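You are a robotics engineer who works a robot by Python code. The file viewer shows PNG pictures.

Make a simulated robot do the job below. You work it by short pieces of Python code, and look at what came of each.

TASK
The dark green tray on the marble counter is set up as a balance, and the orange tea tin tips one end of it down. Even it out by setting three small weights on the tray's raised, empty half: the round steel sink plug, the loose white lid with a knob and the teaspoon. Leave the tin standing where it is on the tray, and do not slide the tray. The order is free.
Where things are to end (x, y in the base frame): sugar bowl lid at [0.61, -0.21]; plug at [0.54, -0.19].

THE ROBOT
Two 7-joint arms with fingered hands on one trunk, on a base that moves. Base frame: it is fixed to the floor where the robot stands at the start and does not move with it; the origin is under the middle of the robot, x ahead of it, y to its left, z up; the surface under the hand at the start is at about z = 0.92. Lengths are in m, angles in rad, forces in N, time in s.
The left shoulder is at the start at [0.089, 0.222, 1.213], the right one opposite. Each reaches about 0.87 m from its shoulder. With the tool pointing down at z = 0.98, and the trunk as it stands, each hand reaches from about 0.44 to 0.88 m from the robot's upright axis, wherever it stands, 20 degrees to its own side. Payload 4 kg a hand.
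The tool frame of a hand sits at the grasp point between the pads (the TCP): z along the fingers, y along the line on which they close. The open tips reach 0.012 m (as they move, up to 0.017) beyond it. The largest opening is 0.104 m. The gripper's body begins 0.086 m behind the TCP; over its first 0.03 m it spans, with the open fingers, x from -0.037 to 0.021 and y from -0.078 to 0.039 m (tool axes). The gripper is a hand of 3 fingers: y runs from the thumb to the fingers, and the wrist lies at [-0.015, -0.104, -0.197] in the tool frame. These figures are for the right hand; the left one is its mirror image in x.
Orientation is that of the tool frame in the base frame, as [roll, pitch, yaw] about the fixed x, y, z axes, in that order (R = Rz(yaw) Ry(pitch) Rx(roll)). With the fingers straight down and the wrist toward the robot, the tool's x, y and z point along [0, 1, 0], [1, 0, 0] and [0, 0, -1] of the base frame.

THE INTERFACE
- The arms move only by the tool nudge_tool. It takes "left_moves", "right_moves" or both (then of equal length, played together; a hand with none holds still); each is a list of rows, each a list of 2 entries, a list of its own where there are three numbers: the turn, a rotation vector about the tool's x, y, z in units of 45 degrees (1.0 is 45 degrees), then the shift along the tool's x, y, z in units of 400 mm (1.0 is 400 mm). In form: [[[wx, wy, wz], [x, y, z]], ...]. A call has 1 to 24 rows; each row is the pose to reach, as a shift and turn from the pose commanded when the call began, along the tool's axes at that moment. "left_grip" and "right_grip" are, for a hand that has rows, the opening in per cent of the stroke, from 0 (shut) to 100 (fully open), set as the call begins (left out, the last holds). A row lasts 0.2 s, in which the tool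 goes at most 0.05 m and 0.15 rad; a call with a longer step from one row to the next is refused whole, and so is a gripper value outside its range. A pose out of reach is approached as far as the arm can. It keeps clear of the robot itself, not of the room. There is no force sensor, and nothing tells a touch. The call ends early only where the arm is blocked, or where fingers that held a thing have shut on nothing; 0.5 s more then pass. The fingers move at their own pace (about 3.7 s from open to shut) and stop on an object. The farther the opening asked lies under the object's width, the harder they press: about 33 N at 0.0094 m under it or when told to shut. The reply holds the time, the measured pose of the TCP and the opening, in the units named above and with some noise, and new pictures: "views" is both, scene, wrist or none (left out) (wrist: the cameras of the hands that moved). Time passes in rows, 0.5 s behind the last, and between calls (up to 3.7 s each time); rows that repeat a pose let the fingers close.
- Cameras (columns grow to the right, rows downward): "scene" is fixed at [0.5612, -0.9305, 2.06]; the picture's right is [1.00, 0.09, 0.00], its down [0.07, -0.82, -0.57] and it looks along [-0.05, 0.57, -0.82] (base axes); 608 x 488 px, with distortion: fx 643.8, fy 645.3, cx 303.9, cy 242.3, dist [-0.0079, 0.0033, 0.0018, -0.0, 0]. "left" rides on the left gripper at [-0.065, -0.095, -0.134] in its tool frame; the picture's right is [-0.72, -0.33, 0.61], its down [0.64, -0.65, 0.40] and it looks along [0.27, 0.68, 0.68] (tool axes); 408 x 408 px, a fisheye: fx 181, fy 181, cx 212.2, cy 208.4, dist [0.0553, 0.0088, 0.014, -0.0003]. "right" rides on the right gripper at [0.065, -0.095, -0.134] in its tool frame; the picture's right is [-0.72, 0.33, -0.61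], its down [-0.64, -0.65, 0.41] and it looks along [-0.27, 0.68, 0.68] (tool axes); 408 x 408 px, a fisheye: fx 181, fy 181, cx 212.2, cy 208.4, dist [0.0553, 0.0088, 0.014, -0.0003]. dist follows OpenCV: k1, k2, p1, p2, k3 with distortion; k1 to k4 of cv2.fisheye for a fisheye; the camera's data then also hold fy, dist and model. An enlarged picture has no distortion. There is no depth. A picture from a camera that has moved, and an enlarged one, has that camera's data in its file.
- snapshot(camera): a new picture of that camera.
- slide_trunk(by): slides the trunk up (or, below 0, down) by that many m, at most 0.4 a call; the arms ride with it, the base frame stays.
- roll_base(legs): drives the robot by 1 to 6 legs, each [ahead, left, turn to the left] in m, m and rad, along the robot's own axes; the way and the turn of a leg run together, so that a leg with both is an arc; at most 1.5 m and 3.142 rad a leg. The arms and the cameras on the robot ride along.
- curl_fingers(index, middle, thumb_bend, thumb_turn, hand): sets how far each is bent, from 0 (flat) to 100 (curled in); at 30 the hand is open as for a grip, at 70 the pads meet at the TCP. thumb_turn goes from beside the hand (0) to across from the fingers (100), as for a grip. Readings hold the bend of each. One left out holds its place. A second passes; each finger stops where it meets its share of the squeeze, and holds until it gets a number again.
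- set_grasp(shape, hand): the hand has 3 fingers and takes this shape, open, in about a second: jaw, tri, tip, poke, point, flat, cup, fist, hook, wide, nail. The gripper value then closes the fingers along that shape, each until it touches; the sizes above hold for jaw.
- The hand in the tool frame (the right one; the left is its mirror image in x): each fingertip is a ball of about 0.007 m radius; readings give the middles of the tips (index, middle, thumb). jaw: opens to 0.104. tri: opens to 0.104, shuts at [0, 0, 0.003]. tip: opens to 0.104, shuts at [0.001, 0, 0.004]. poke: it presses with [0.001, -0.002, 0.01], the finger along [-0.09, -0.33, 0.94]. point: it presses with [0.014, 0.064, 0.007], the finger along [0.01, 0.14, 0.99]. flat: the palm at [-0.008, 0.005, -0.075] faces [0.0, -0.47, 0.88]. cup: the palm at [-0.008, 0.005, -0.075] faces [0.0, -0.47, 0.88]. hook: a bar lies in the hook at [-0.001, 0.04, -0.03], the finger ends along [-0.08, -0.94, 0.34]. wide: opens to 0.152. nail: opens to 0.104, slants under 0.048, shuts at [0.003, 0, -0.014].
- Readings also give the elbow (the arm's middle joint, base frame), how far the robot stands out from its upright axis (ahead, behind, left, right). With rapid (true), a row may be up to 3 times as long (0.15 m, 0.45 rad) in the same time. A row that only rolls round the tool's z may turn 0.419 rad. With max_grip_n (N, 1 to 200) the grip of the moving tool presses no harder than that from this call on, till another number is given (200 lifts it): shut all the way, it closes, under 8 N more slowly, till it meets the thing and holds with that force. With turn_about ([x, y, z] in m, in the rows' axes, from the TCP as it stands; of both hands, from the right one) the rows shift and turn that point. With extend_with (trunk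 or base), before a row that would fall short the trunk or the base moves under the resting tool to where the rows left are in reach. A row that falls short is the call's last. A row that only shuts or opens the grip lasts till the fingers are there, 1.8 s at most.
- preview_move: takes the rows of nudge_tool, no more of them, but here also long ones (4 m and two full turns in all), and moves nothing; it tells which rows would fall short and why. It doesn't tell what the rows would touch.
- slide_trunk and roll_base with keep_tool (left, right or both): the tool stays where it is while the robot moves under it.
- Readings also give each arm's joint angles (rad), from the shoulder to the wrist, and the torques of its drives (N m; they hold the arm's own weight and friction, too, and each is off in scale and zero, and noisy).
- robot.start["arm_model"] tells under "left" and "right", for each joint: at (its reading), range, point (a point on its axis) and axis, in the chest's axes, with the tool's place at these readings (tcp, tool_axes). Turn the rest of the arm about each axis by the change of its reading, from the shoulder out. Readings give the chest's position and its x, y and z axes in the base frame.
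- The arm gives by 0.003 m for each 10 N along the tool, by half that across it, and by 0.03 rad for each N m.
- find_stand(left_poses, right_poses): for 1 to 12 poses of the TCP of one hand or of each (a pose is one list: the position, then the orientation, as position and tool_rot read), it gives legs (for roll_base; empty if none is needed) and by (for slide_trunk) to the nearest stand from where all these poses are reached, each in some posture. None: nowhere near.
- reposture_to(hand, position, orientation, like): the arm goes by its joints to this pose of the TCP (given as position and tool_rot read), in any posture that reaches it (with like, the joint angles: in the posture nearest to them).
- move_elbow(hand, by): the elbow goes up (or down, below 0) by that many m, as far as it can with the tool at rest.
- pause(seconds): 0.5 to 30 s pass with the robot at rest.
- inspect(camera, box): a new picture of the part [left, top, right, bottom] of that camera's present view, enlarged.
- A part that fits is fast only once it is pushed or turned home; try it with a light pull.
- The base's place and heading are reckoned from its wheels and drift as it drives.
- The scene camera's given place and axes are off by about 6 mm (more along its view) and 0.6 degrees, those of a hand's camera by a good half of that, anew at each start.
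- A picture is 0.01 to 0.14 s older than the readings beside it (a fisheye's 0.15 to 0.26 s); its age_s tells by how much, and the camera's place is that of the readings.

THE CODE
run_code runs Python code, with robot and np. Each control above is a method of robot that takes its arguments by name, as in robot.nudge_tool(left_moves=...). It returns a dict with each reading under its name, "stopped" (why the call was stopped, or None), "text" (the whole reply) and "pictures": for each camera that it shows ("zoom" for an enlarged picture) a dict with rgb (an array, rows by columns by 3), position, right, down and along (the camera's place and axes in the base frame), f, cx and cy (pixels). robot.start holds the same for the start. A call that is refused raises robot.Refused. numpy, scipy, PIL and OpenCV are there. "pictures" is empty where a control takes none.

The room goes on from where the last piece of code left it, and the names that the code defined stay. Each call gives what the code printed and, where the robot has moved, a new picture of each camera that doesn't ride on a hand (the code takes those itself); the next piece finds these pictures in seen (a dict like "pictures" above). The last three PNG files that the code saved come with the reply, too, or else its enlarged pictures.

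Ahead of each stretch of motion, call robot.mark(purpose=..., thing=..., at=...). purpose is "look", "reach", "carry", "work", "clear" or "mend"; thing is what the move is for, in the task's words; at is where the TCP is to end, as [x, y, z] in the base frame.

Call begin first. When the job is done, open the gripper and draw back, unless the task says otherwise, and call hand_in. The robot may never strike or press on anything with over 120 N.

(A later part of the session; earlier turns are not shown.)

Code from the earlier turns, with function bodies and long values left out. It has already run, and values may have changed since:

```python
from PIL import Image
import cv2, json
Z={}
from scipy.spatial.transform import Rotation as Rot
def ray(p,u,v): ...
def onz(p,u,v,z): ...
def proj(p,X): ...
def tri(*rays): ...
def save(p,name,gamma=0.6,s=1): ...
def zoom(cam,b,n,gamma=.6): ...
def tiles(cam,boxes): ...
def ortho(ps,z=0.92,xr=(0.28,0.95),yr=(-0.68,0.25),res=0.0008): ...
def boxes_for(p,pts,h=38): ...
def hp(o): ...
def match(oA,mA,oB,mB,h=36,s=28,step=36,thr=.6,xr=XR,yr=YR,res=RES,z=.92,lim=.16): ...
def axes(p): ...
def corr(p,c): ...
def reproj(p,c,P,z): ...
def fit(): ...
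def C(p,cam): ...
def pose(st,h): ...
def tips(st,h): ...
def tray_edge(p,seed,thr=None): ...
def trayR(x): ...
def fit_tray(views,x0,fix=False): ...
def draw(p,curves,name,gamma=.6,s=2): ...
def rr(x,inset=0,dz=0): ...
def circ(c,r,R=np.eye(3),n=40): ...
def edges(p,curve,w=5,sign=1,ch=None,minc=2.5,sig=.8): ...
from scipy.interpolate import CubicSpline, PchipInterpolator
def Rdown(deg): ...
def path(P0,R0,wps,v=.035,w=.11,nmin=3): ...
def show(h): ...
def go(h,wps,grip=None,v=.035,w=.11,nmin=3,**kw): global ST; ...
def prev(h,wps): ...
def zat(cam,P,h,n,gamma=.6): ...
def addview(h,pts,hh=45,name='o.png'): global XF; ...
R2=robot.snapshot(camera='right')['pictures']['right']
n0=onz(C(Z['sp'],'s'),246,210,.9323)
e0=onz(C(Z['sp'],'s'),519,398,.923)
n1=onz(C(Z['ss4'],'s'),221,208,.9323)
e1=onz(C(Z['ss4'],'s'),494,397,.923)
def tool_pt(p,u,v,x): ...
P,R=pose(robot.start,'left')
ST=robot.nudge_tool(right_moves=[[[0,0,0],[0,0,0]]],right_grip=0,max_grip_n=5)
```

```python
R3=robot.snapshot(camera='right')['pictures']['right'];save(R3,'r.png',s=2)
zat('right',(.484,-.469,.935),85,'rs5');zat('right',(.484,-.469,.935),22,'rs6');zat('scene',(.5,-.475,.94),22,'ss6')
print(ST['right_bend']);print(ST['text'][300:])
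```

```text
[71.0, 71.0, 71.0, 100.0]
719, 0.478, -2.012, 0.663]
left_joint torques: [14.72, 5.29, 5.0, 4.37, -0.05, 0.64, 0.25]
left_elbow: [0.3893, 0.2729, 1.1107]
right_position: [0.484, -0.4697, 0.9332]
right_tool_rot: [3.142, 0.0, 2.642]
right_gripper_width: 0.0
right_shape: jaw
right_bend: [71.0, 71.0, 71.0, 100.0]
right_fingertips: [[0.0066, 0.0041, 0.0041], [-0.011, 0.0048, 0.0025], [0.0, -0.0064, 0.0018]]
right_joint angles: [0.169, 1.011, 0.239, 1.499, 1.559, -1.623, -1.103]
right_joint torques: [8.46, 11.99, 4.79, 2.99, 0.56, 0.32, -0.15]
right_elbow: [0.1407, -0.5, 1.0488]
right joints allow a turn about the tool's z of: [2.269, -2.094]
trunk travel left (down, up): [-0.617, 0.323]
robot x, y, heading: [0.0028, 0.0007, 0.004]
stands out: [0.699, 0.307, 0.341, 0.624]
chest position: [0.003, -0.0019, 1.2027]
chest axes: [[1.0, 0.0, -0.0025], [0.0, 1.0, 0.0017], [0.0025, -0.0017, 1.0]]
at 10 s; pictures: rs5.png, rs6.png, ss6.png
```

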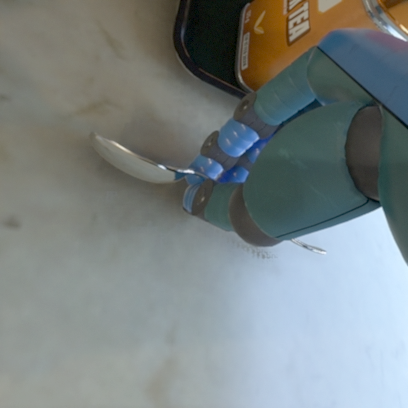

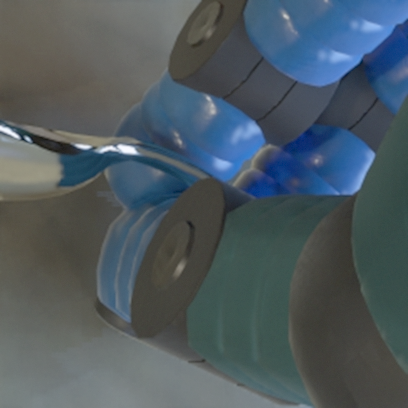

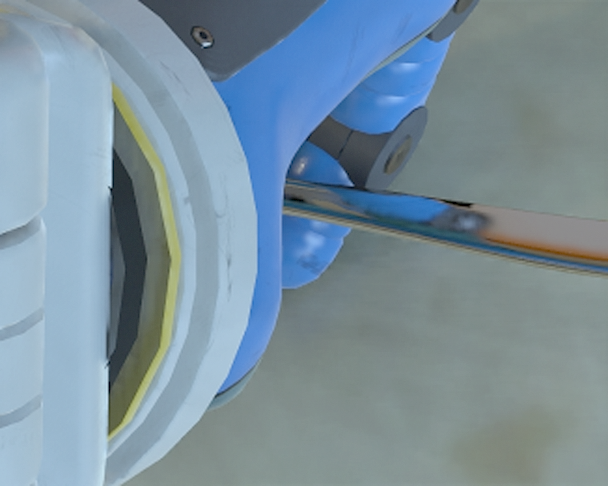

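```python
P,R=pose(ST,'right')
E,e=tri(ray(C(Z['ss5'],'s'),567,275),ray(C(Z['rs5'],'r'),326,252.5));print(E,e,'tool',R.T@(E-P))
def at_dist(r,E,L):
    o,d=r;b=d@(E-o);h=L*L-(np.linalg.norm(E-o)**2-b*b)
    return [o+d*(b+s*np.sqrt(max(h,0))) for s in (-1,1)],h
for nm,q,L in [('neck',(180,175),.0935),('tip',(91,133),.1398)]:
    Q,h=at_dist(ray(C(Z['rs5'],'r'),*q),E,L);print(nm,h,Q,[R.T@(x-P) for x in Q])
def spl(pts,n=40):
    pts=np.array(pts,float);return CubicSpline(np.arange(len(pts)),pts)(np.linspace(0,len(pts)-1,n))
for q in [(290,197),(350,207),(450,225)]:
    o,d=ray(C(Z['ss6'],'s'),*q);o=R.T@(o-P);d=R.T@d
    print(q,[o+d*(z-o[2])/d[2] for z in (0,-.008,-.016)])
for q in [(110,150),(170,170),(240,200)]:
    o,d=ray(C(Z['rs6'],'r'),*q);o=R.T@(o-P);d=R.T@d
    print(q,[o+d*(z-o[2])/d[2] for z in (0,-.004,-.008)])
print(proj(C(Z['rs6'],'r'),tips(ST,'right')),proj(C(Z['ss6'],'s'),tips(ST,'right')))
```

```text
[ 0.56   -0.4864  0.9446] [np.float64(0.012948709088517703), np.float64(0.012948709088517672)] tool [-0.0747  0.0218 -0.0114]
neck 0.0009052550720041741 [array([ 0.4694, -0.4666,  0.9325]), array([ 0.5   , -0.4473,  0.8844])] [array([ 0.0143, -0.0042,  0.0007]), array([-0.0034,  0.0274,  0.0488])]
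tip 0.0009884565777162554 [array([ 0.4222, -0.4633,  0.9481]), array([ 0.4395, -0.437 ,  0.8937])] [array([ 0.0573, -0.024 , -0.0149]), array([0.0547, 0.0074, 0.0395])]
(290, 197) [array([-0.0092,  0.0095,  0.    ]), array([-0.0111,  0.0069, -0.008 ]), array([-0.0131,  0.0042, -0.016 ])]
(350, 207) [array([-0.0167,  0.0128, -0.    ]), array([-0.0185,  0.0101, -0.008 ]), array([-0.0204,  0.0074, -0.016 ])]
(450, 225) [array([-0.0292,  0.0181,  0.    ]), array([-0.031 ,  0.0154, -0.008 ]), array([-0.0328,  0.0126, -0.016 ])]
(110, 150) [array([ 0.0126, -0.0011,  0.    ]), array([ 0.0142, -0.0039, -0.004 ]), array([ 0.0157, -0.0066, -0.008 ])]
(170, 170) [array([0.0052, 0.0018, 0.    ]), array([ 0.007, -0.001, -0.004]), array([ 0.0087, -0.0038, -0.008 ])]
(240, 200) [array([-0.0043,  0.0047,  0.    ]), array([-0.0022,  0.0018, -0.004 ]), array([-0.0002, -0.0011, -0.008 ])]
[[147.5648 157.4956]
 [268.7114 239.2204]
 [167.9079 261.0073]] [[170.7239 179.32  ]
 [281.6353 239.2443]
 [166.4613 260.143 ]]
at 10 s; pictures: none, as the robot has not moved
```

```python
zat('scene',(.5,-.469,.94),55,'ss5');zat('right',(.484,-.469,.935),85,'rs5');zoom('right',[225,250,300,325],'rs7')
```

```text
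at 10 s; pictures: ss5.png, rs5.png, rs7.png
```

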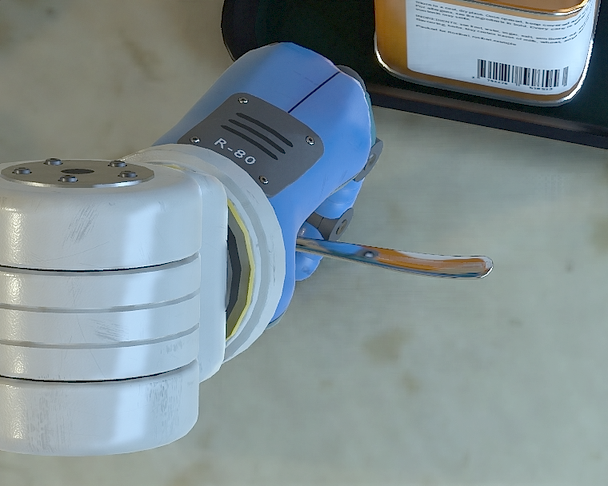

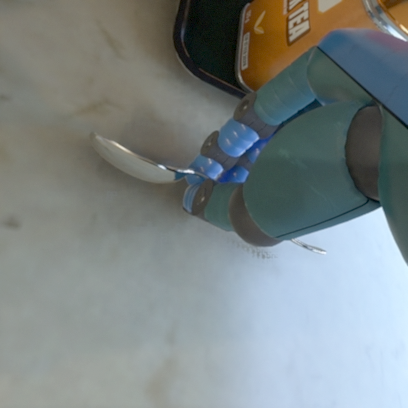

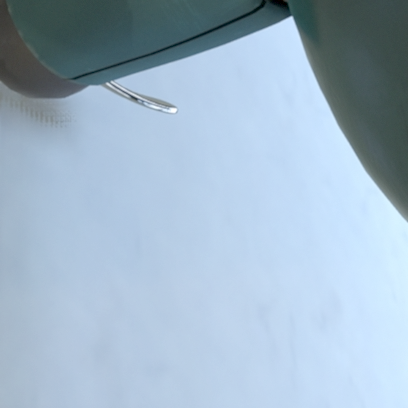

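```python
E,e=tri(ray(C(Z['ss5'],'s'),493,266),ray(C(Z['rs7'],'r'),177,110));print(E,e,'tool',R.T@(E-P))
print(tri(ray(C(Z['ss5'],'s'),493,266),ray(C(Z['rs5'],'r'),326,252.5)))
print('before closing',tri(ray(C(Z['ss3'],'s'),524,408),ray(C(Z['rs3'],'r'),391,374)))
for nm,q,L in [('neck',(180,175),.0935),('tip',(91,133),.1398)]:
    Q,h=at_dist(ray(C(Z['rs5'],'r'),*q),E,L);print(nm,h,Q,[R.T@(x-P) for x in Q])
for n in ['ss3','ss5','rs5','rs7']: print({k:v for k,v in Z[n].items() if k!='rgb'})
```

```text
[ 0.5599 -0.4863  0.9447] [np.float64(0.012961163154593818), np.float64(0.012961163154593931)] tool [-0.0746  0.0218 -0.0116]
(array([ 0.5599, -0.4863,  0.9447]), [np.float64(0.01301004100213544), np.float64(0.013010041002135533)])
before closing (array([ 0.5518, -0.5075,  0.9214]), [np.float64(0.0012054577517472058), np.float64(0.0012054577517471798)])
neck 0.0009164139027363211 [array([ 0.4693, -0.4667,  0.9328]), array([ 0.5001, -0.4473,  0.8844])] [array([ 0.0144, -0.0044,  0.0004]), array([-0.0034,  0.0274,  0.0488])]
tip 0.0010162473970436285 [array([ 0.422 , -0.4635,  0.9486]), array([ 0.4396, -0.4369,  0.8934])] [array([ 0.0574, -0.0243, -0.0154]), array([0.0547, 0.0075, 0.0398])]
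{'position': array([ 0.5612, -0.9305,  2.06  ]), 'right': array([0.9964, 0.085 , 0.    ]), 'down': array([ 0.0698, -0.8178, -0.5713]), 'along': array([-0.0486,  0.5693, -0.8207]), 'f': 3916.1, 'cx': 400.6, 'cy': -585.7, 'age_s': 0.047}
{'position': array([ 0.5612, -0.9305,  2.06  ]), 'right': array([0.9964, 0.085 , 0.    ]), 'down': array([ 0.0698, -0.8178, -0.5713]), 'along': array([-0.0486,  0.5693, -0.8207]), 'f': 3558.8, 'cx': 342.1, 'cy': -515.7, 'age_s': 0.044}
{'position': array([ 0.3824, -0.5212,  1.0665]), 'right': array([ 0.7865, -0.0598,  0.6147]), 'down': array([ 0.2503, -0.8791, -0.4057]), 'along': array([ 0.5646,  0.4729, -0.6764]), 'f': 356.7, 'cx': 220.8, 'cy': 116.0, 'age_s': 0.261}
{'position': array([ 0.3824, -0.5212,  1.0665]), 'right': array([ 0.7865, -0.0598,  0.6147]), 'down': array([ 0.2503, -0.8791, -0.4057]), 'along': array([ 0.5646,  0.4729, -0.6764]), 'f': 741.8, 'cx': -41.9, 'cy': -173.5, 'age_s': 0.261}
at 10 s; pictures: none, as the robot has not moved
```

```python
ST=robot.pause(seconds=0.5);show('right')
zat('scene',(.5,-.469,.94),55,'ss5');zat('right',(.484,-.469,.935),85,'rs5');zat('right',(.484,-.469,.937),26,'rs6')
```

```text
10.0 stopped None [0.484, -0.4697, 0.9332] [3.14, 0.0, 2.642] w 0.0 tips [[0.0066, 0.0041, 0.0041], [-0.011, 0.0048, 0.0025], [0.0, -0.0064, 0.0018]] q [0.169, 1.011, 0.239, 1.499, 1.559, -1.623, -1.103] tq [8.7, 11.91, 4.96, 2.86, 0.48, 0.34, -0.15] chest [0.003, -0.0019, 1.2027]
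at 10 s; pictures: scene, ss5.png, rs5.png, rs6.png
```

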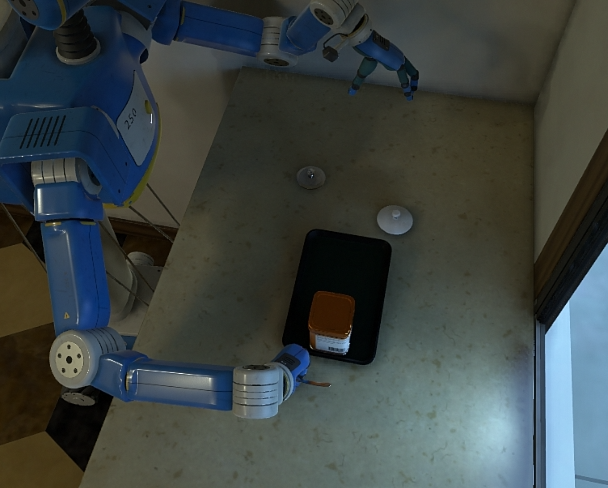

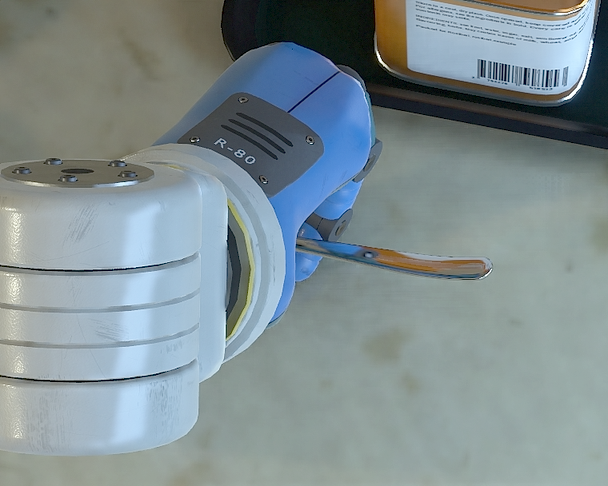

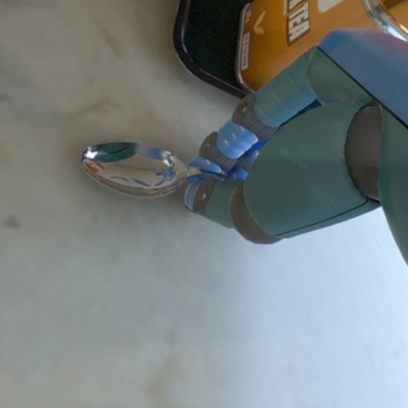

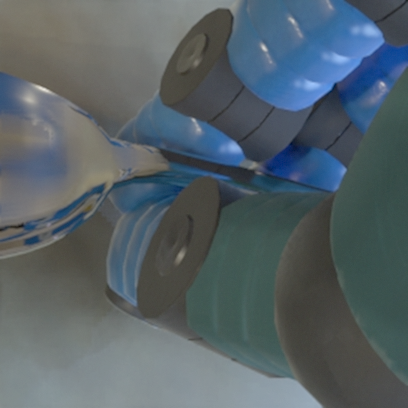

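```python
def vplane(p,n,d,name,s_=(-.055,.10),z_=(.915,.945),res=.00014):
    S,ZZ=np.meshgrid(np.arange(*s_,res),np.arange(z_[1],z_[0],-res))
    Q=np.stack([n[0]+S*d[0],n[1]+S*d[1],ZZ],-1).reshape(-1,3)
    uv=proj(p,Q).reshape(S.shape+(2,)).astype(np.float32)
    a=cv2.remap(p['rgb'],uv[...,0],uv[...,1],cv2.INTER_CUBIC);a=(255*(a/255.)**.6).astype(np.uint8)
    for z in (.9207,.9257,.9307,.9357):
        a[int((z_[1]-z)/res),::6]=(255,0,0)
    for s in np.arange(-.05,.1,.01): a[::6,int((s-s_[0])/res)]=(255,255,0) if abs(s)>1e-6 else (255,0,255)
    return a
d0=(e0-n0)[:2];d0/=np.linalg.norm(d0);d1=(e1-n1)[:2];d1/=np.linalg.norm(d1)
A=[vplane(C(Z['sp'],'s'),n0,d0,''),vplane(C(Z['rs2'],'r'),n0,d0,''),vplane(C(Z['rs3'],'r'),n1,d1,''),vplane(C(Z['ss4'],'s'),n1,d1,'')]
Image.fromarray(np.vstack(A)).save('prof.png')
```

```text
at 10 s; pictures: prof.png
```

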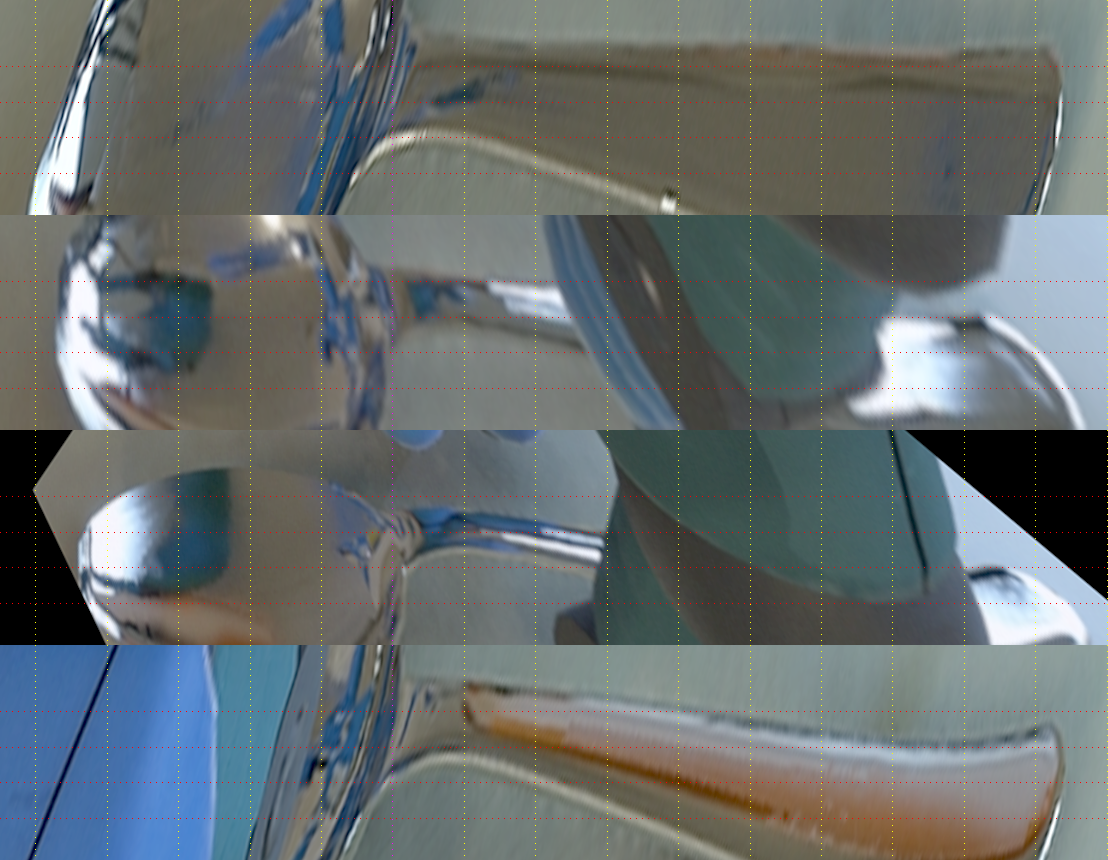

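```python
robot.mark(purpose='mend',thing='teaspoon',at=[0.500,-0.478,0.9325])
ST=robot.nudge_tool(right_moves=[[[0,0,0],[0,0,0]]],right_grip=20);show('right')
zat('scene',(.5,-.469,.94),55,'ss5');zat('right',(.484,-.469,.935),70,'rs5')
```

```text
11.0 stopped None [0.484, -0.4696, 0.9333] [3.14, 0.0, 2.642] w 0.0202 tips [[0.0064, 0.0171, 0.0043], [-0.0106, 0.0179, 0.004], [-0.0007, -0.0179, 0.0031]] q [0.169, 1.011, 0.239, 1.499, 1.559, -1.623, -1.103] tq [8.82, 12.31, 4.98, 2.9, 0.49, 0.27, -0.12] chest [0.003, -0.0019, 1.2027]
at 11 s; pictures: scene, ss5.png, rs5.png
```

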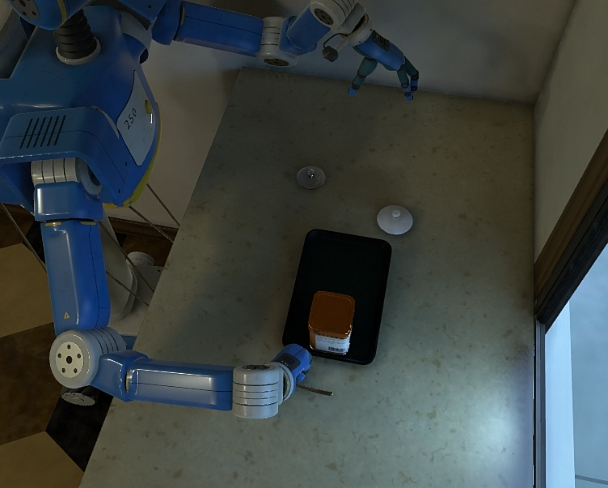

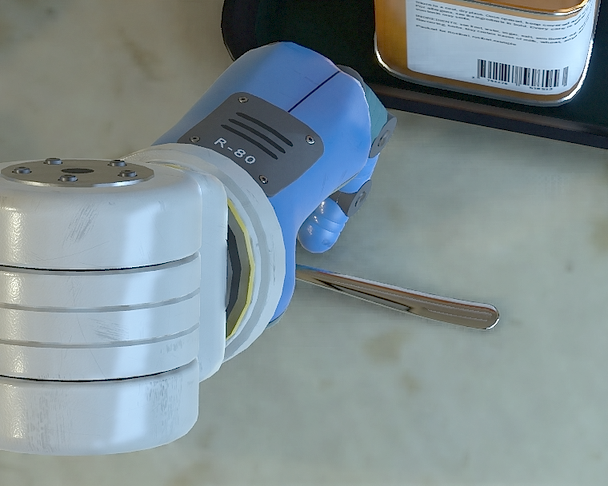

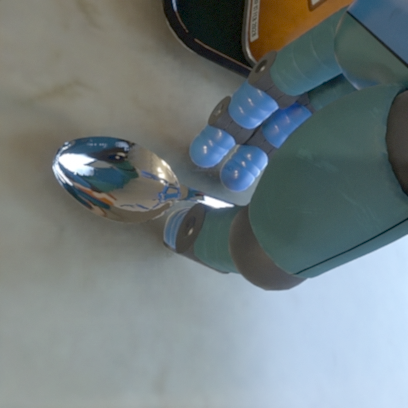

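```python
e2=onz(C(Z['ss5'],'s'),498,319,.923);n2=onz(C(Z['rs5'],'r'),184,193,.931);t2=onz(C(Z['rs5'],'r'),53,163,.930)
m2=onz(C(Z['ss5'],'s'),305,274,.929)
print(e2,n2,t2,m2,np.linalg.norm(e2-n2))
d2=(e2-n2)[:2];d2/=np.linalg.norm(d2);print(np.degrees(np.arctan2(d2[1],d2[0])),np.degrees(np.arctan2(*(e2-m2)[1::-1])))
G=e2[:2]-(.0935-.035)*d2;print(G)
a=np.degrees(np.arctan2(d2[1],d2[0]))+90;Rg=Rdown(a)
print([Rg.T@(np.array(q)-np.r_[G,.9325]) for q in [(.5152,-.4073,1.037),(.525,-.415,1.037),(.5858,-.42,1.037),(.49,-.412,.935),(.53,-.416,.935)]])
zat('scene',(.5,-.469,.94),55,'ss7');zat('right',(.484,-.469,.935),70,'rs7')
```

```text
[ 0.5649 -0.4821  0.923 ] [ 0.4759 -0.4712  0.931 ] [ 0.4283 -0.4681  0.93  ] [ 0.4996 -0.4743  0.929 ] 0.09005391990681137
-6.929996462553772 -6.732523983708243
[ 0.5069 -0.475 ]
[array([-0.0001,  0.0682, -0.1045]), array([-0.0108,  0.0618, -0.1045]), array([-0.0717,  0.0641, -0.1045]), array([ 0.0243,  0.0605, -0.0025]), array([-0.0159,  0.0614, -0.0025])]
at 11 s; pictures: ss7.png, rs7.png
```

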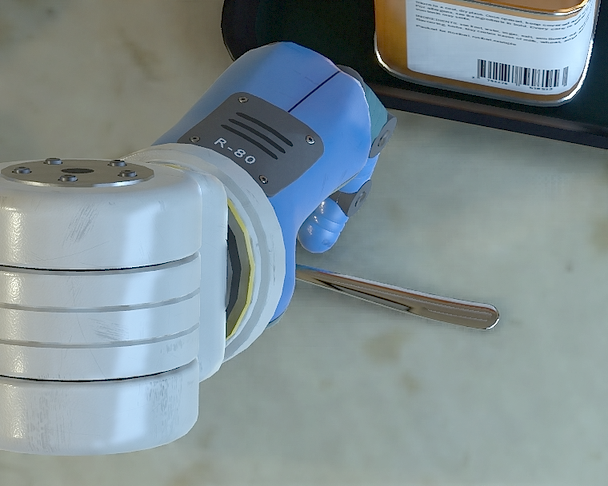

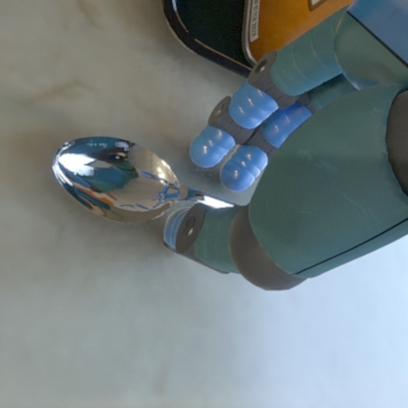

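```python
robot.mark(purpose='mend',thing='teaspoon',at=[0.5075,-0.4752,0.9324])
go('right',[((.496,-.4732,.935),Rdown(73)),((.5075,-.4752,.9324),Rdown(83.2))],v=.012,w=.09)
zat('scene',(.52,-.475,.94),50,'ss5');zat('right',(.5075,-.475,.93),70,'rs5')
```

```text
13.2 stopped None [0.5074, -0.4756, 0.9331] [-3.136, -0.004, 3.015] w 0.0206 tips [[0.0064, 0.0171, 0.0043], [-0.0106, 0.0179, 0.004], [-0.0007, -0.0179, 0.0031]] q [0.424, 1.063, -0.005, 1.213, 1.648, -1.782, -1.487] tq [10.46, 11.98, 4.57, 2.55, 0.46, 0.1, -0.07] chest [0.0029, -0.0024, 1.2008]
at 13 s; pictures: scene, ss5.png, rs5.png
```

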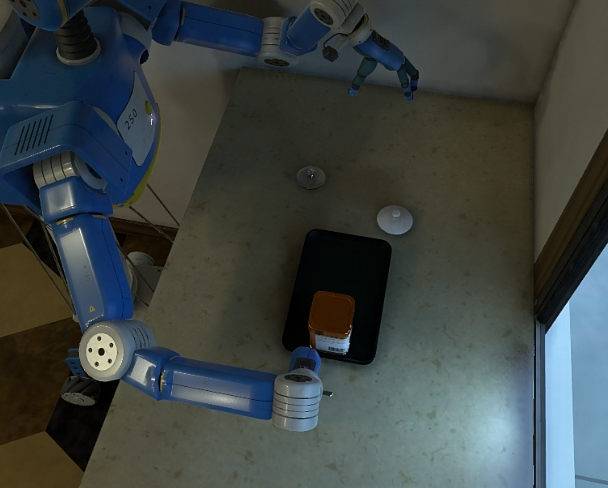

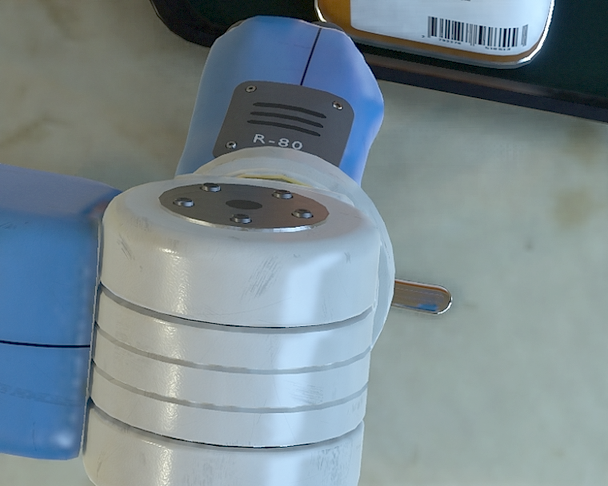

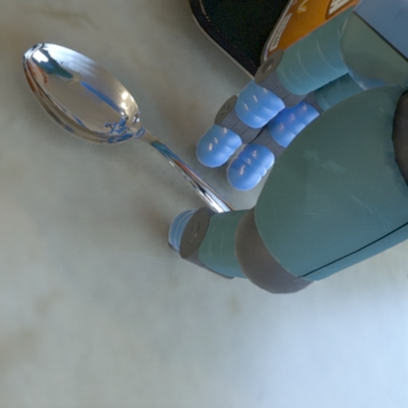

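```python
ST=robot.nudge_tool(right_moves=[[[0,0,0],[0,0,0]]],right_grip=3,max_grip_n=5);show('right');print(ST['right_bend'])
zat('scene',(.52,-.475,.94),50,'ss6');zat('right',(.5075,-.475,.93),70,'rs6');zat('right',(.5075,-.475,.93),25,'rs7')
```

```text
14.6 stopped None [0.5074, -0.4757, 0.9332] [-3.136, -0.004, 3.015] w 0.0065 tips [[0.0058, 0.0077, 0.0023], [-0.0107, 0.0104, 0.0027], [-0.0012, -0.009, 0.0026]] q [0.426, 1.063, -0.003, 1.213, 1.648, -1.782, -1.487] tq [11.04, 12.27, 4.82, 2.65, 0.53, 0.0, -0.23] chest [0.003, -0.0025, 1.2008]
[70.0, 68.0, 68.0, 100.0]
at 15 s; pictures: scene, ss6.png, rs6.png, rs7.png
```

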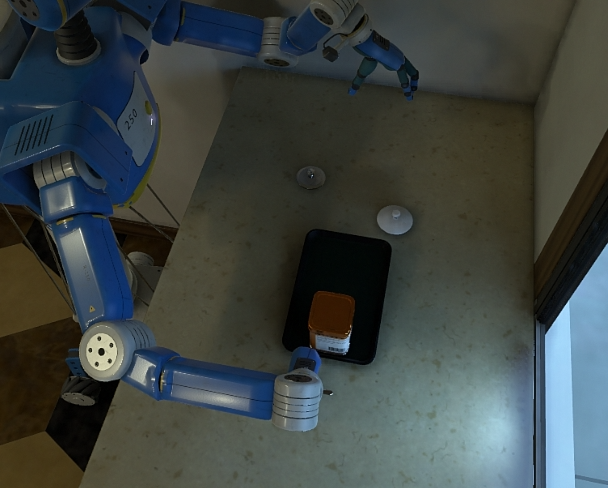

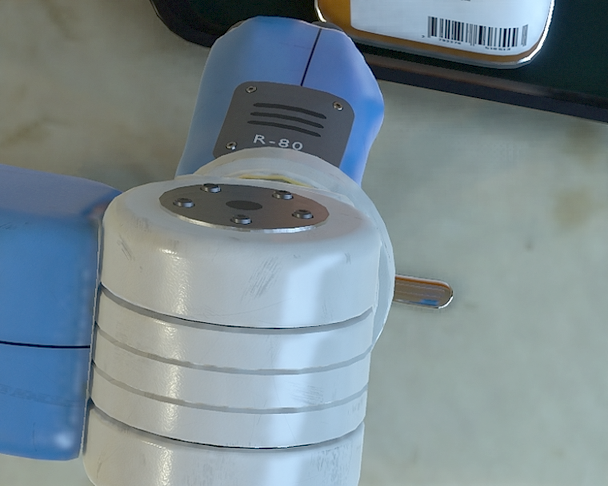

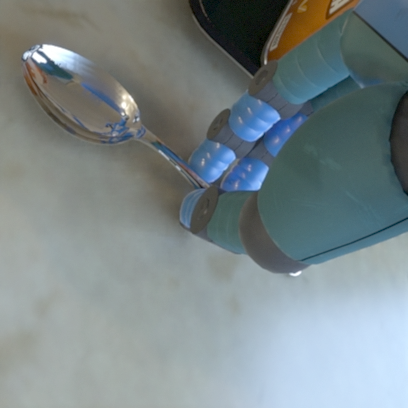

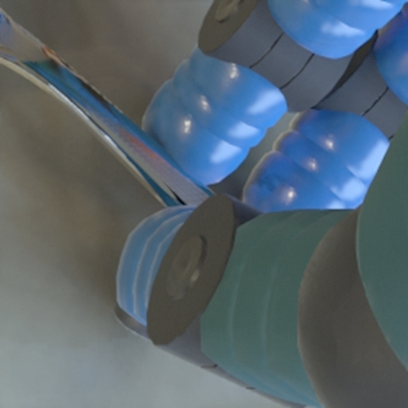

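```python
Pg,Rg=pose(ST,'right')
robot.mark(purpose='carry',thing='teaspoon',at=[0.578,-0.262,0.954])
go('right',[(Pg+[0,0,.03],Rg)],v=.012)
zat('scene',(.52,-.475,.94),50,'ss8');zat('right',pose(ST,'right')[0]-[0,0,.003],70,'rs8')
```

```text
16.3 stopped None [0.5082, -0.4747, 0.9617] [-3.136, -0.004, 3.023] w 0.0061 tips [[0.0047, 0.0066, 0.0016], [-0.0117, 0.0094, 0.0037], [0.0, -0.0062, 0.0012]] q [0.457, 1.131, -0.051, 1.232, 1.73, -1.784, -1.452] tq [11.54, 11.98, 4.92, 1.76, 0.54, -0.03, -0.2] chest [0.003, -0.0025, 1.2012]
at 17 s; pictures: scene, ss8.png, rs8.png
```

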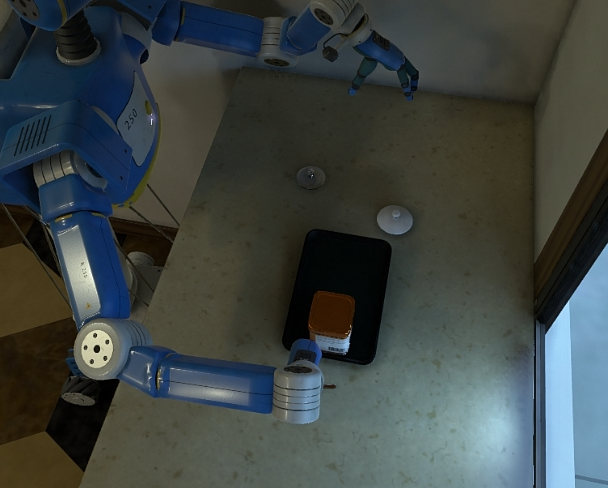

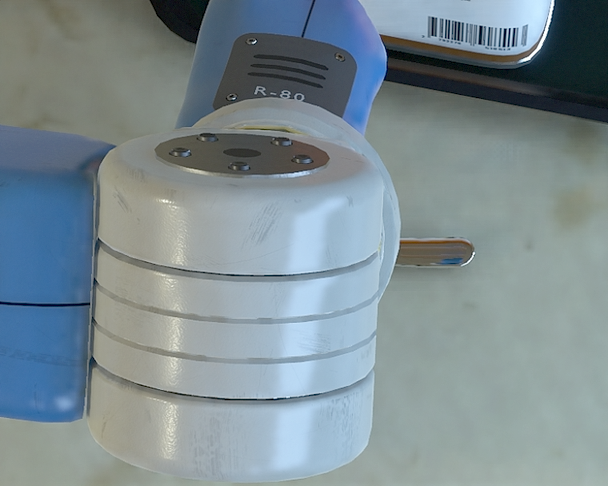

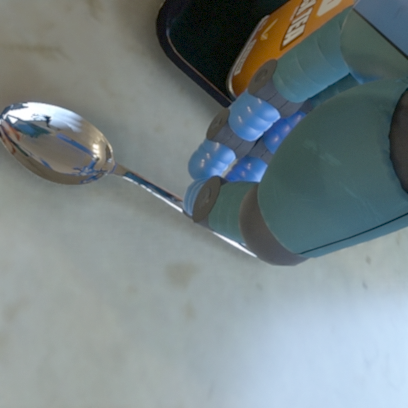

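```python
zat('right',(.465,-.476,.932),42,'rs9')
xr=(.41,.53);yr=(-.52,-.43);rs=.00015
o,_=ortho([C(Z['rs9'],'r')],z=.9318,xr=xr,yr=yr,res=rs)
a=(255*(o/255.)**.6).astype(np.uint8)
for x in np.arange(.42,.53,.01):a[::8,int((x-xr[0])/rs)%a.shape[1]]=(255,0,0)
for y in np.arange(-.51,-.43,.01):a[int((yr[1]-y)/rs),::8]=(255,0,0)
Image.fromarray(a).save('o.png')
print(onz(C(Z['ss8'],'s'),474,252,.923))
# earlier pose, three views, to check the rim height
A=[]
for n,c in [('sp','s'),('rs','r'),('rs2','r')]:
    o,_=ortho([C(Z[n],c)],z=.9318,xr=(.355,.42),yr=(-.515,-.455),res=.00015);a=(255*(o/255.)**.6).astype(np.uint8)
    a[::8,::67]=(255,0,0);a[::67,::8]=(255,0,0);A.append(a)
Image.fromarray(np.hstack(A)).save('o2.png')
```

```text
[ 0.571  -0.4654  0.923 ]
at 17 s; pictures: rs9.png, o.png, o2.png
```

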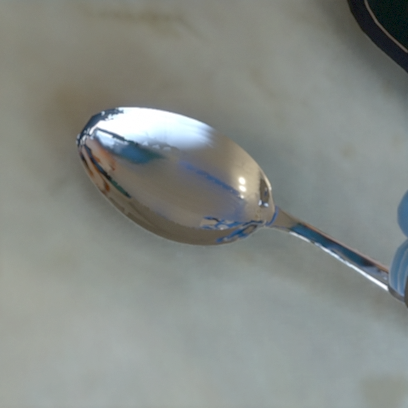

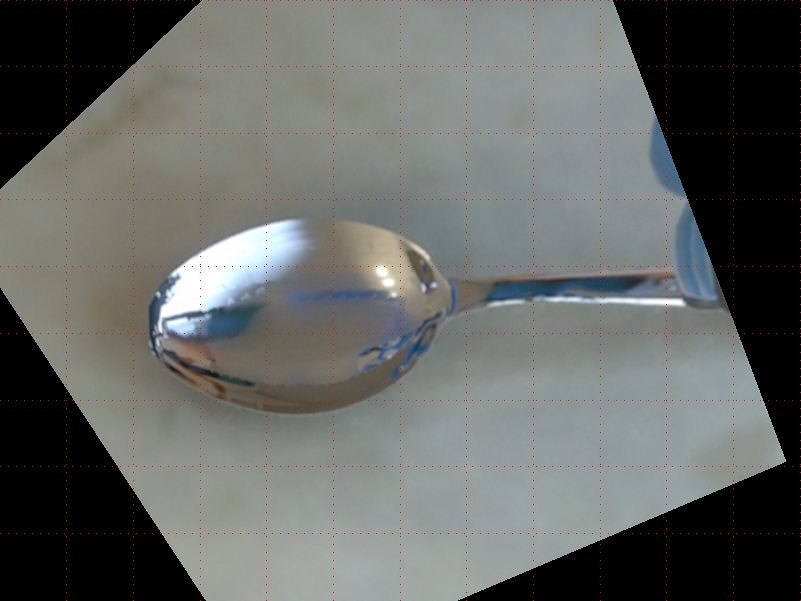

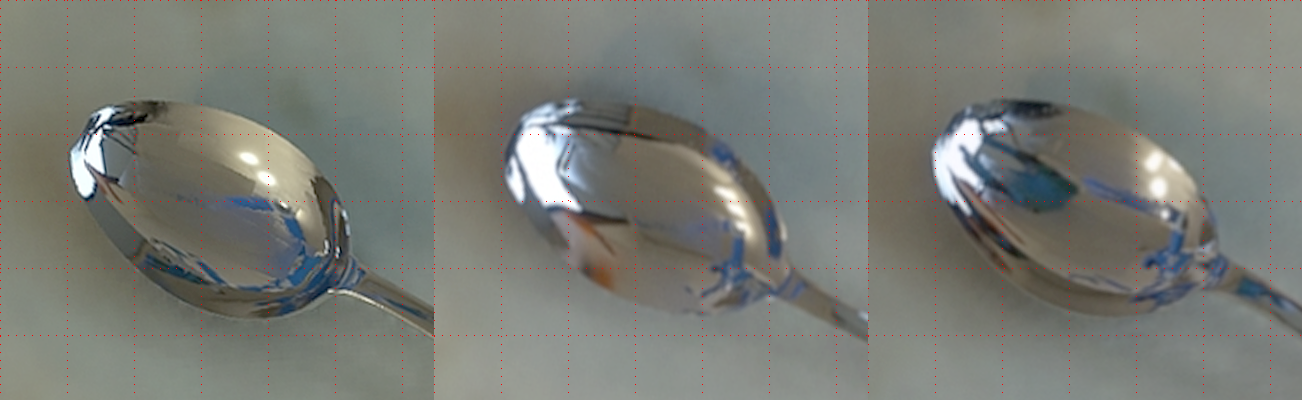

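```python
w=[((.480,-.480,.962),Rdown(90)),((.456,-.4778,.953),Rdown(96)),((.4545,-.4775,.9325),Rdown(96))]
P0,R0_=pose(ST,'right')
pv=robot.preview_move(right_moves=path(P0,R0_,w,.014))['text'];print(pv)
if 'every row' in pv:
    robot.mark(purpose='mend',thing='teaspoon',at=[0.4545,-0.4775,0.9325])
    go('right',w,grip=44,v=.014)
    zat('right',(.4545,-.4775,.93),45,'rs5')
```

```text
every row is in reach
right fingertips at the last pose, as now bent (base frame): [[0.447, -0.472, 0.929], [0.464, -0.468, 0.93], [0.455, -0.485, 0.93]]
18.7 stopped None [0.4555, -0.4766, 0.9316] [3.141, 0.003, -3.04] w 0.0449 tips [[0.0063, 0.0301, 0.0047], [-0.0116, 0.0301, 0.004], [-0.0004, -0.0308, 0.0032]] q [0.298, 1.246, -0.131, 1.34, 1.883, -1.751, -1.676] tq [9.16, 12.54, 5.22, 0.79, 0.49, -0.16, -0.19] chest [0.0027, -0.0025, 1.2013]
at 19 s; pictures: scene, rs5.png
```

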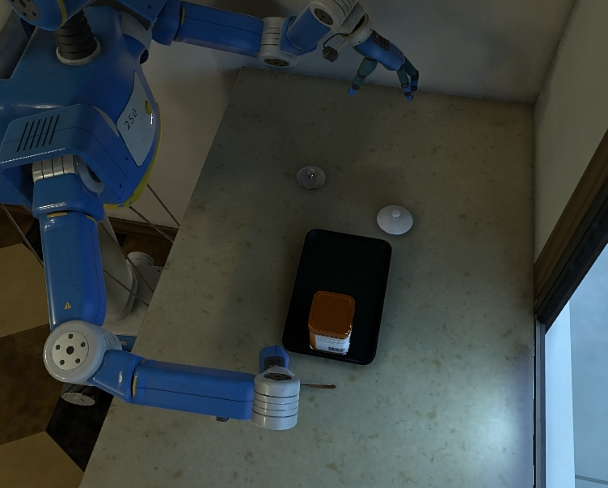

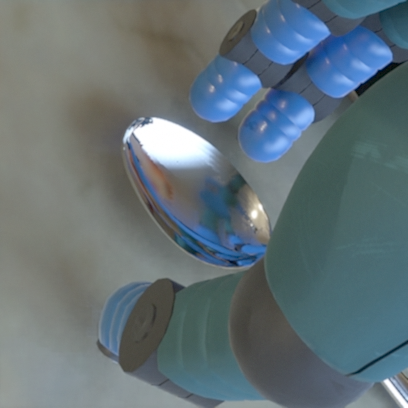

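```python
ST=robot.nudge_tool(right_moves=[[[0,0,0],[0.0005/.4,-0.0005/.4,-0.0012/.4]]],right_grip=22,max_grip_n=6);show('right');print(ST['right_bend'])
zat('right',(.4545,-.4775,.93),45,'rs6');zat('scene',(.52,-.475,.94),50,'ss6')
```

```text
19.3 stopped None [0.453, -0.479, 0.9334] [-3.14, 0.003, -3.04] w 0.0368 tips [[0.0061, 0.0224, 0.0039], [-0.0109, 0.026, 0.0028], [0.0003, -0.0228, 0.0018]] q [0.295, 1.25, -0.126, 1.344, 1.885, -1.752, -1.672] tq [9.93, 13.18, 4.98, 0.82, 0.53, -0.2, -0.21] chest [0.0027, -0.0026, 1.2013]
[58.0, 56.0, 57.0, 100.0]
at 20 s; pictures: scene, rs6.png, ss6.png
```

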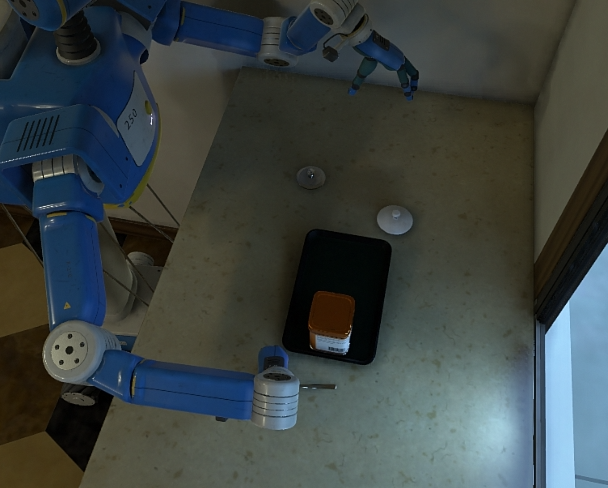

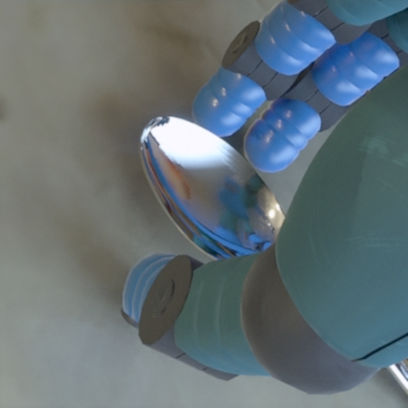

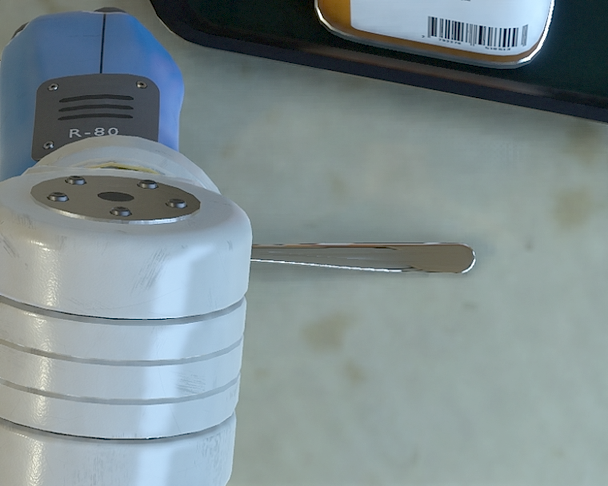

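```python
zat('right',(.4545,-.4775,.93),45,'rs7');zat('scene',(.52,-.475,.94),50,'ss7')
print(robot.preview_move(right_moves=[[[0,0,0],[0,0,0]]])['text'])
print(Z['rs7']['position'],Z['rs6']['position'],Z['rs5']['position'])
print(robot.snapshot(camera='right')['text'])
```

```text
every row is in reach
right fingertips at the last pose, as now bent (base frame): [[0.446, -0.46, 0.931], [0.462, -0.457, 0.931], [0.456, -0.499, 0.932]]
[ 0.3977 -0.5801  1.067 ] [ 0.3977 -0.5801  1.067 ] [ 0.3983 -0.5806  1.0644]
taken
at 20 s; pictures: scene, rs7.png, ss7.png
```

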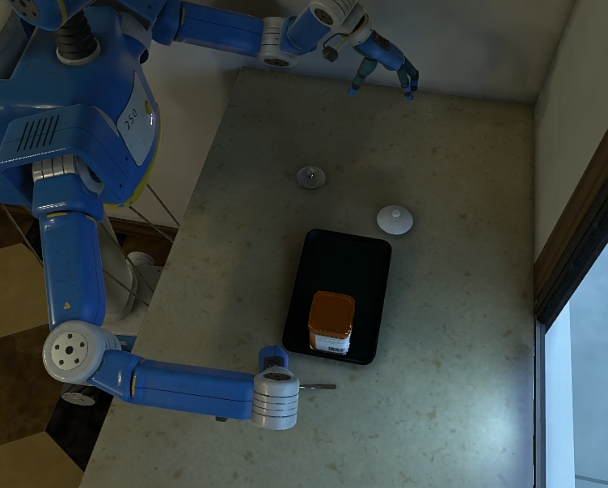

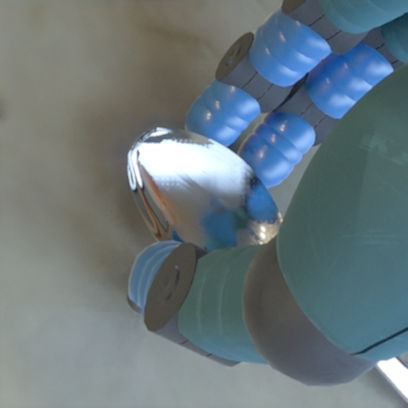

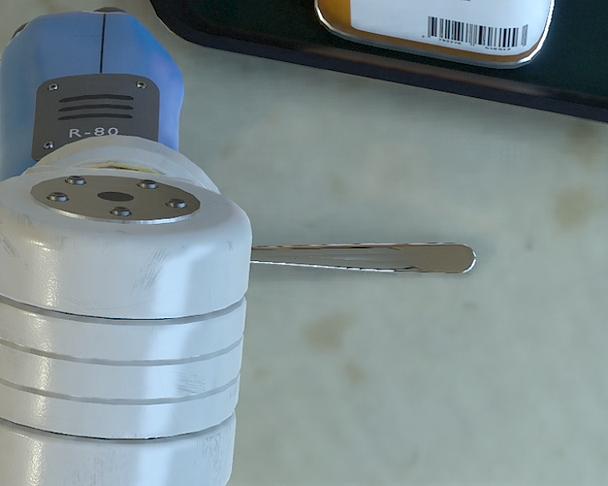

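```python
Pg,Rg=pose(ST,'right')
robot.mark(purpose='carry',thing='teaspoon',at=[0.523,-0.247,0.954])
go('right',[(Pg+[0,0,.025],Rg)],v=.010)
zat('scene',(.52,-.475,.94),50,'ss8');zat('right',pose(ST,'right')[0]-[0,0,.003],70,'rs8')
```

```text
20.8 stopped stopped in row 4 (right hand): the held thing left the tool; the commanded pose is now the measured one [0.453, -0.4802, 0.9484] [3.141, 0.003, -3.04] w 0.0205 tips [[0.0054, 0.0186, 0.0038], [-0.0115, 0.0187, 0.0035], [0.0001, -0.0185, 0.0034]] q [0.304, 1.265, -0.113, 1.353, 1.902, -1.772, -1.653] tq [9.59, 13.35, 5.53, 1.14, 0.52, -0.19, -0.17] chest [0.0027, -0.0025, 1.2013]
at 21 s; pictures: scene, ss8.png, rs8.png
```

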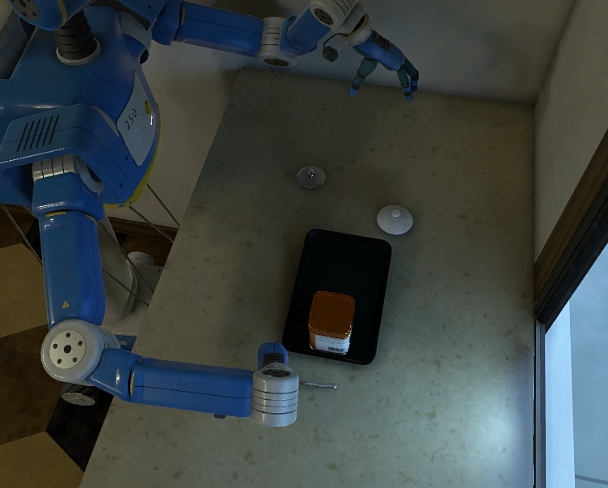

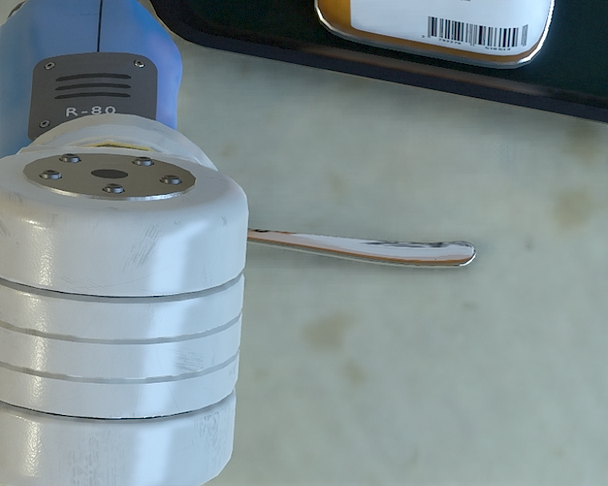

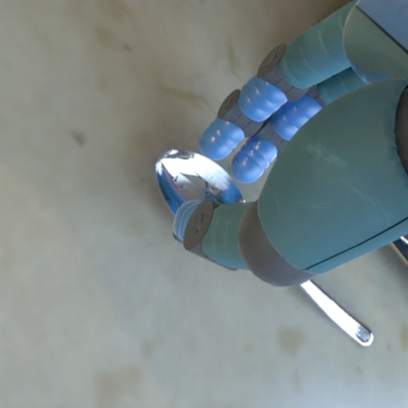

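```python
def bowlview(n='rs9',P=(.460,-.476,.932)):
    zat('right',P,42,n)
    xr=(.41,.53);yr=(-.52,-.43);rs=.00015
    o,_=ortho([C(Z[n],'r')],z=.9318,xr=xr,yr=yr,res=rs)
    a=(255*(o/255.)**.6).astype(np.uint8)
    for x in np.arange(.42,.53,.01):a[::8,int((x-xr[0])/rs)%a.shape[1]]=(255,0,0)
    for y in np.arange(-.51,-.43,.01):a[int((yr[1]-y)/rs),::8]=(255,0,0)
    for t in tips(ST,'right'): cv2.circle(a,(int((t[0]-xr[0])/rs),int((yr[1]-t[1])/rs)),int(.007/rs),(0,255,0),1)
    Image.fromarray(a).save('o.png')
bowlview();zat('scene',(.52,-.475,.94),50,'ss8')
```

```text
at 21 s; pictures: rs9.png, o.png, ss8.png
```

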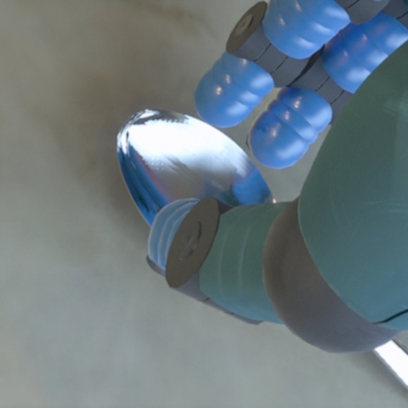

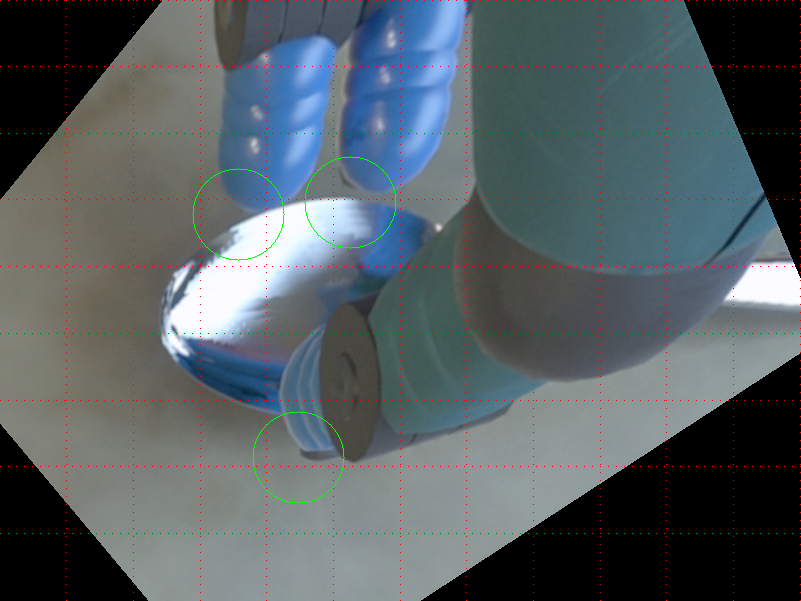

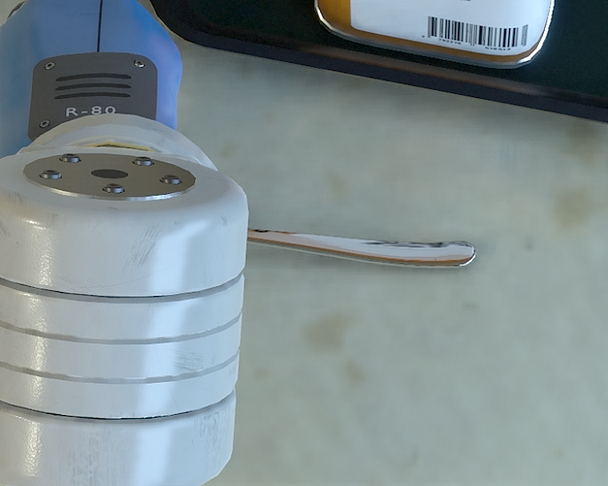

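```python
Rb=Rdown(94.5)@Rot.from_euler('x',-2,degrees=True).as_matrix()
robot.mark(purpose='mend',thing='teaspoon',at=[0.4555,-0.4745,0.931])
go('right',[((.455,-.4755,.944),Rb),((.4555,-.4748,.9312),Rb)],grip=44,v=.007)
bowlview();zat('scene',(.52,-.475,.94),50,'ss8');print(tips(ST,'right'))
```

```text
22.3 stopped None [0.4549, -0.4743, 0.9334] [3.111, 0.005, -3.064] w 0.0434 tips [[0.0066, 0.0296, 0.0039], [-0.0103, 0.0299, 0.0035], [-0.0006, -0.0311, 0.0035]] q [0.297, 1.232, -0.119, 1.328, 1.899, -1.752, -1.658] tq [8.71, 11.42, 4.62, 0.99, 0.27, 0.06, -0.2] chest [0.0022, -0.0028, 1.2026]
[[ 0.446  -0.4452  0.9304]
 [ 0.4629 -0.4436  0.9309]
 [ 0.4579 -0.5051  0.929 ]]
at 22 s; pictures: scene, rs9.png, o.png, ss8.png
```

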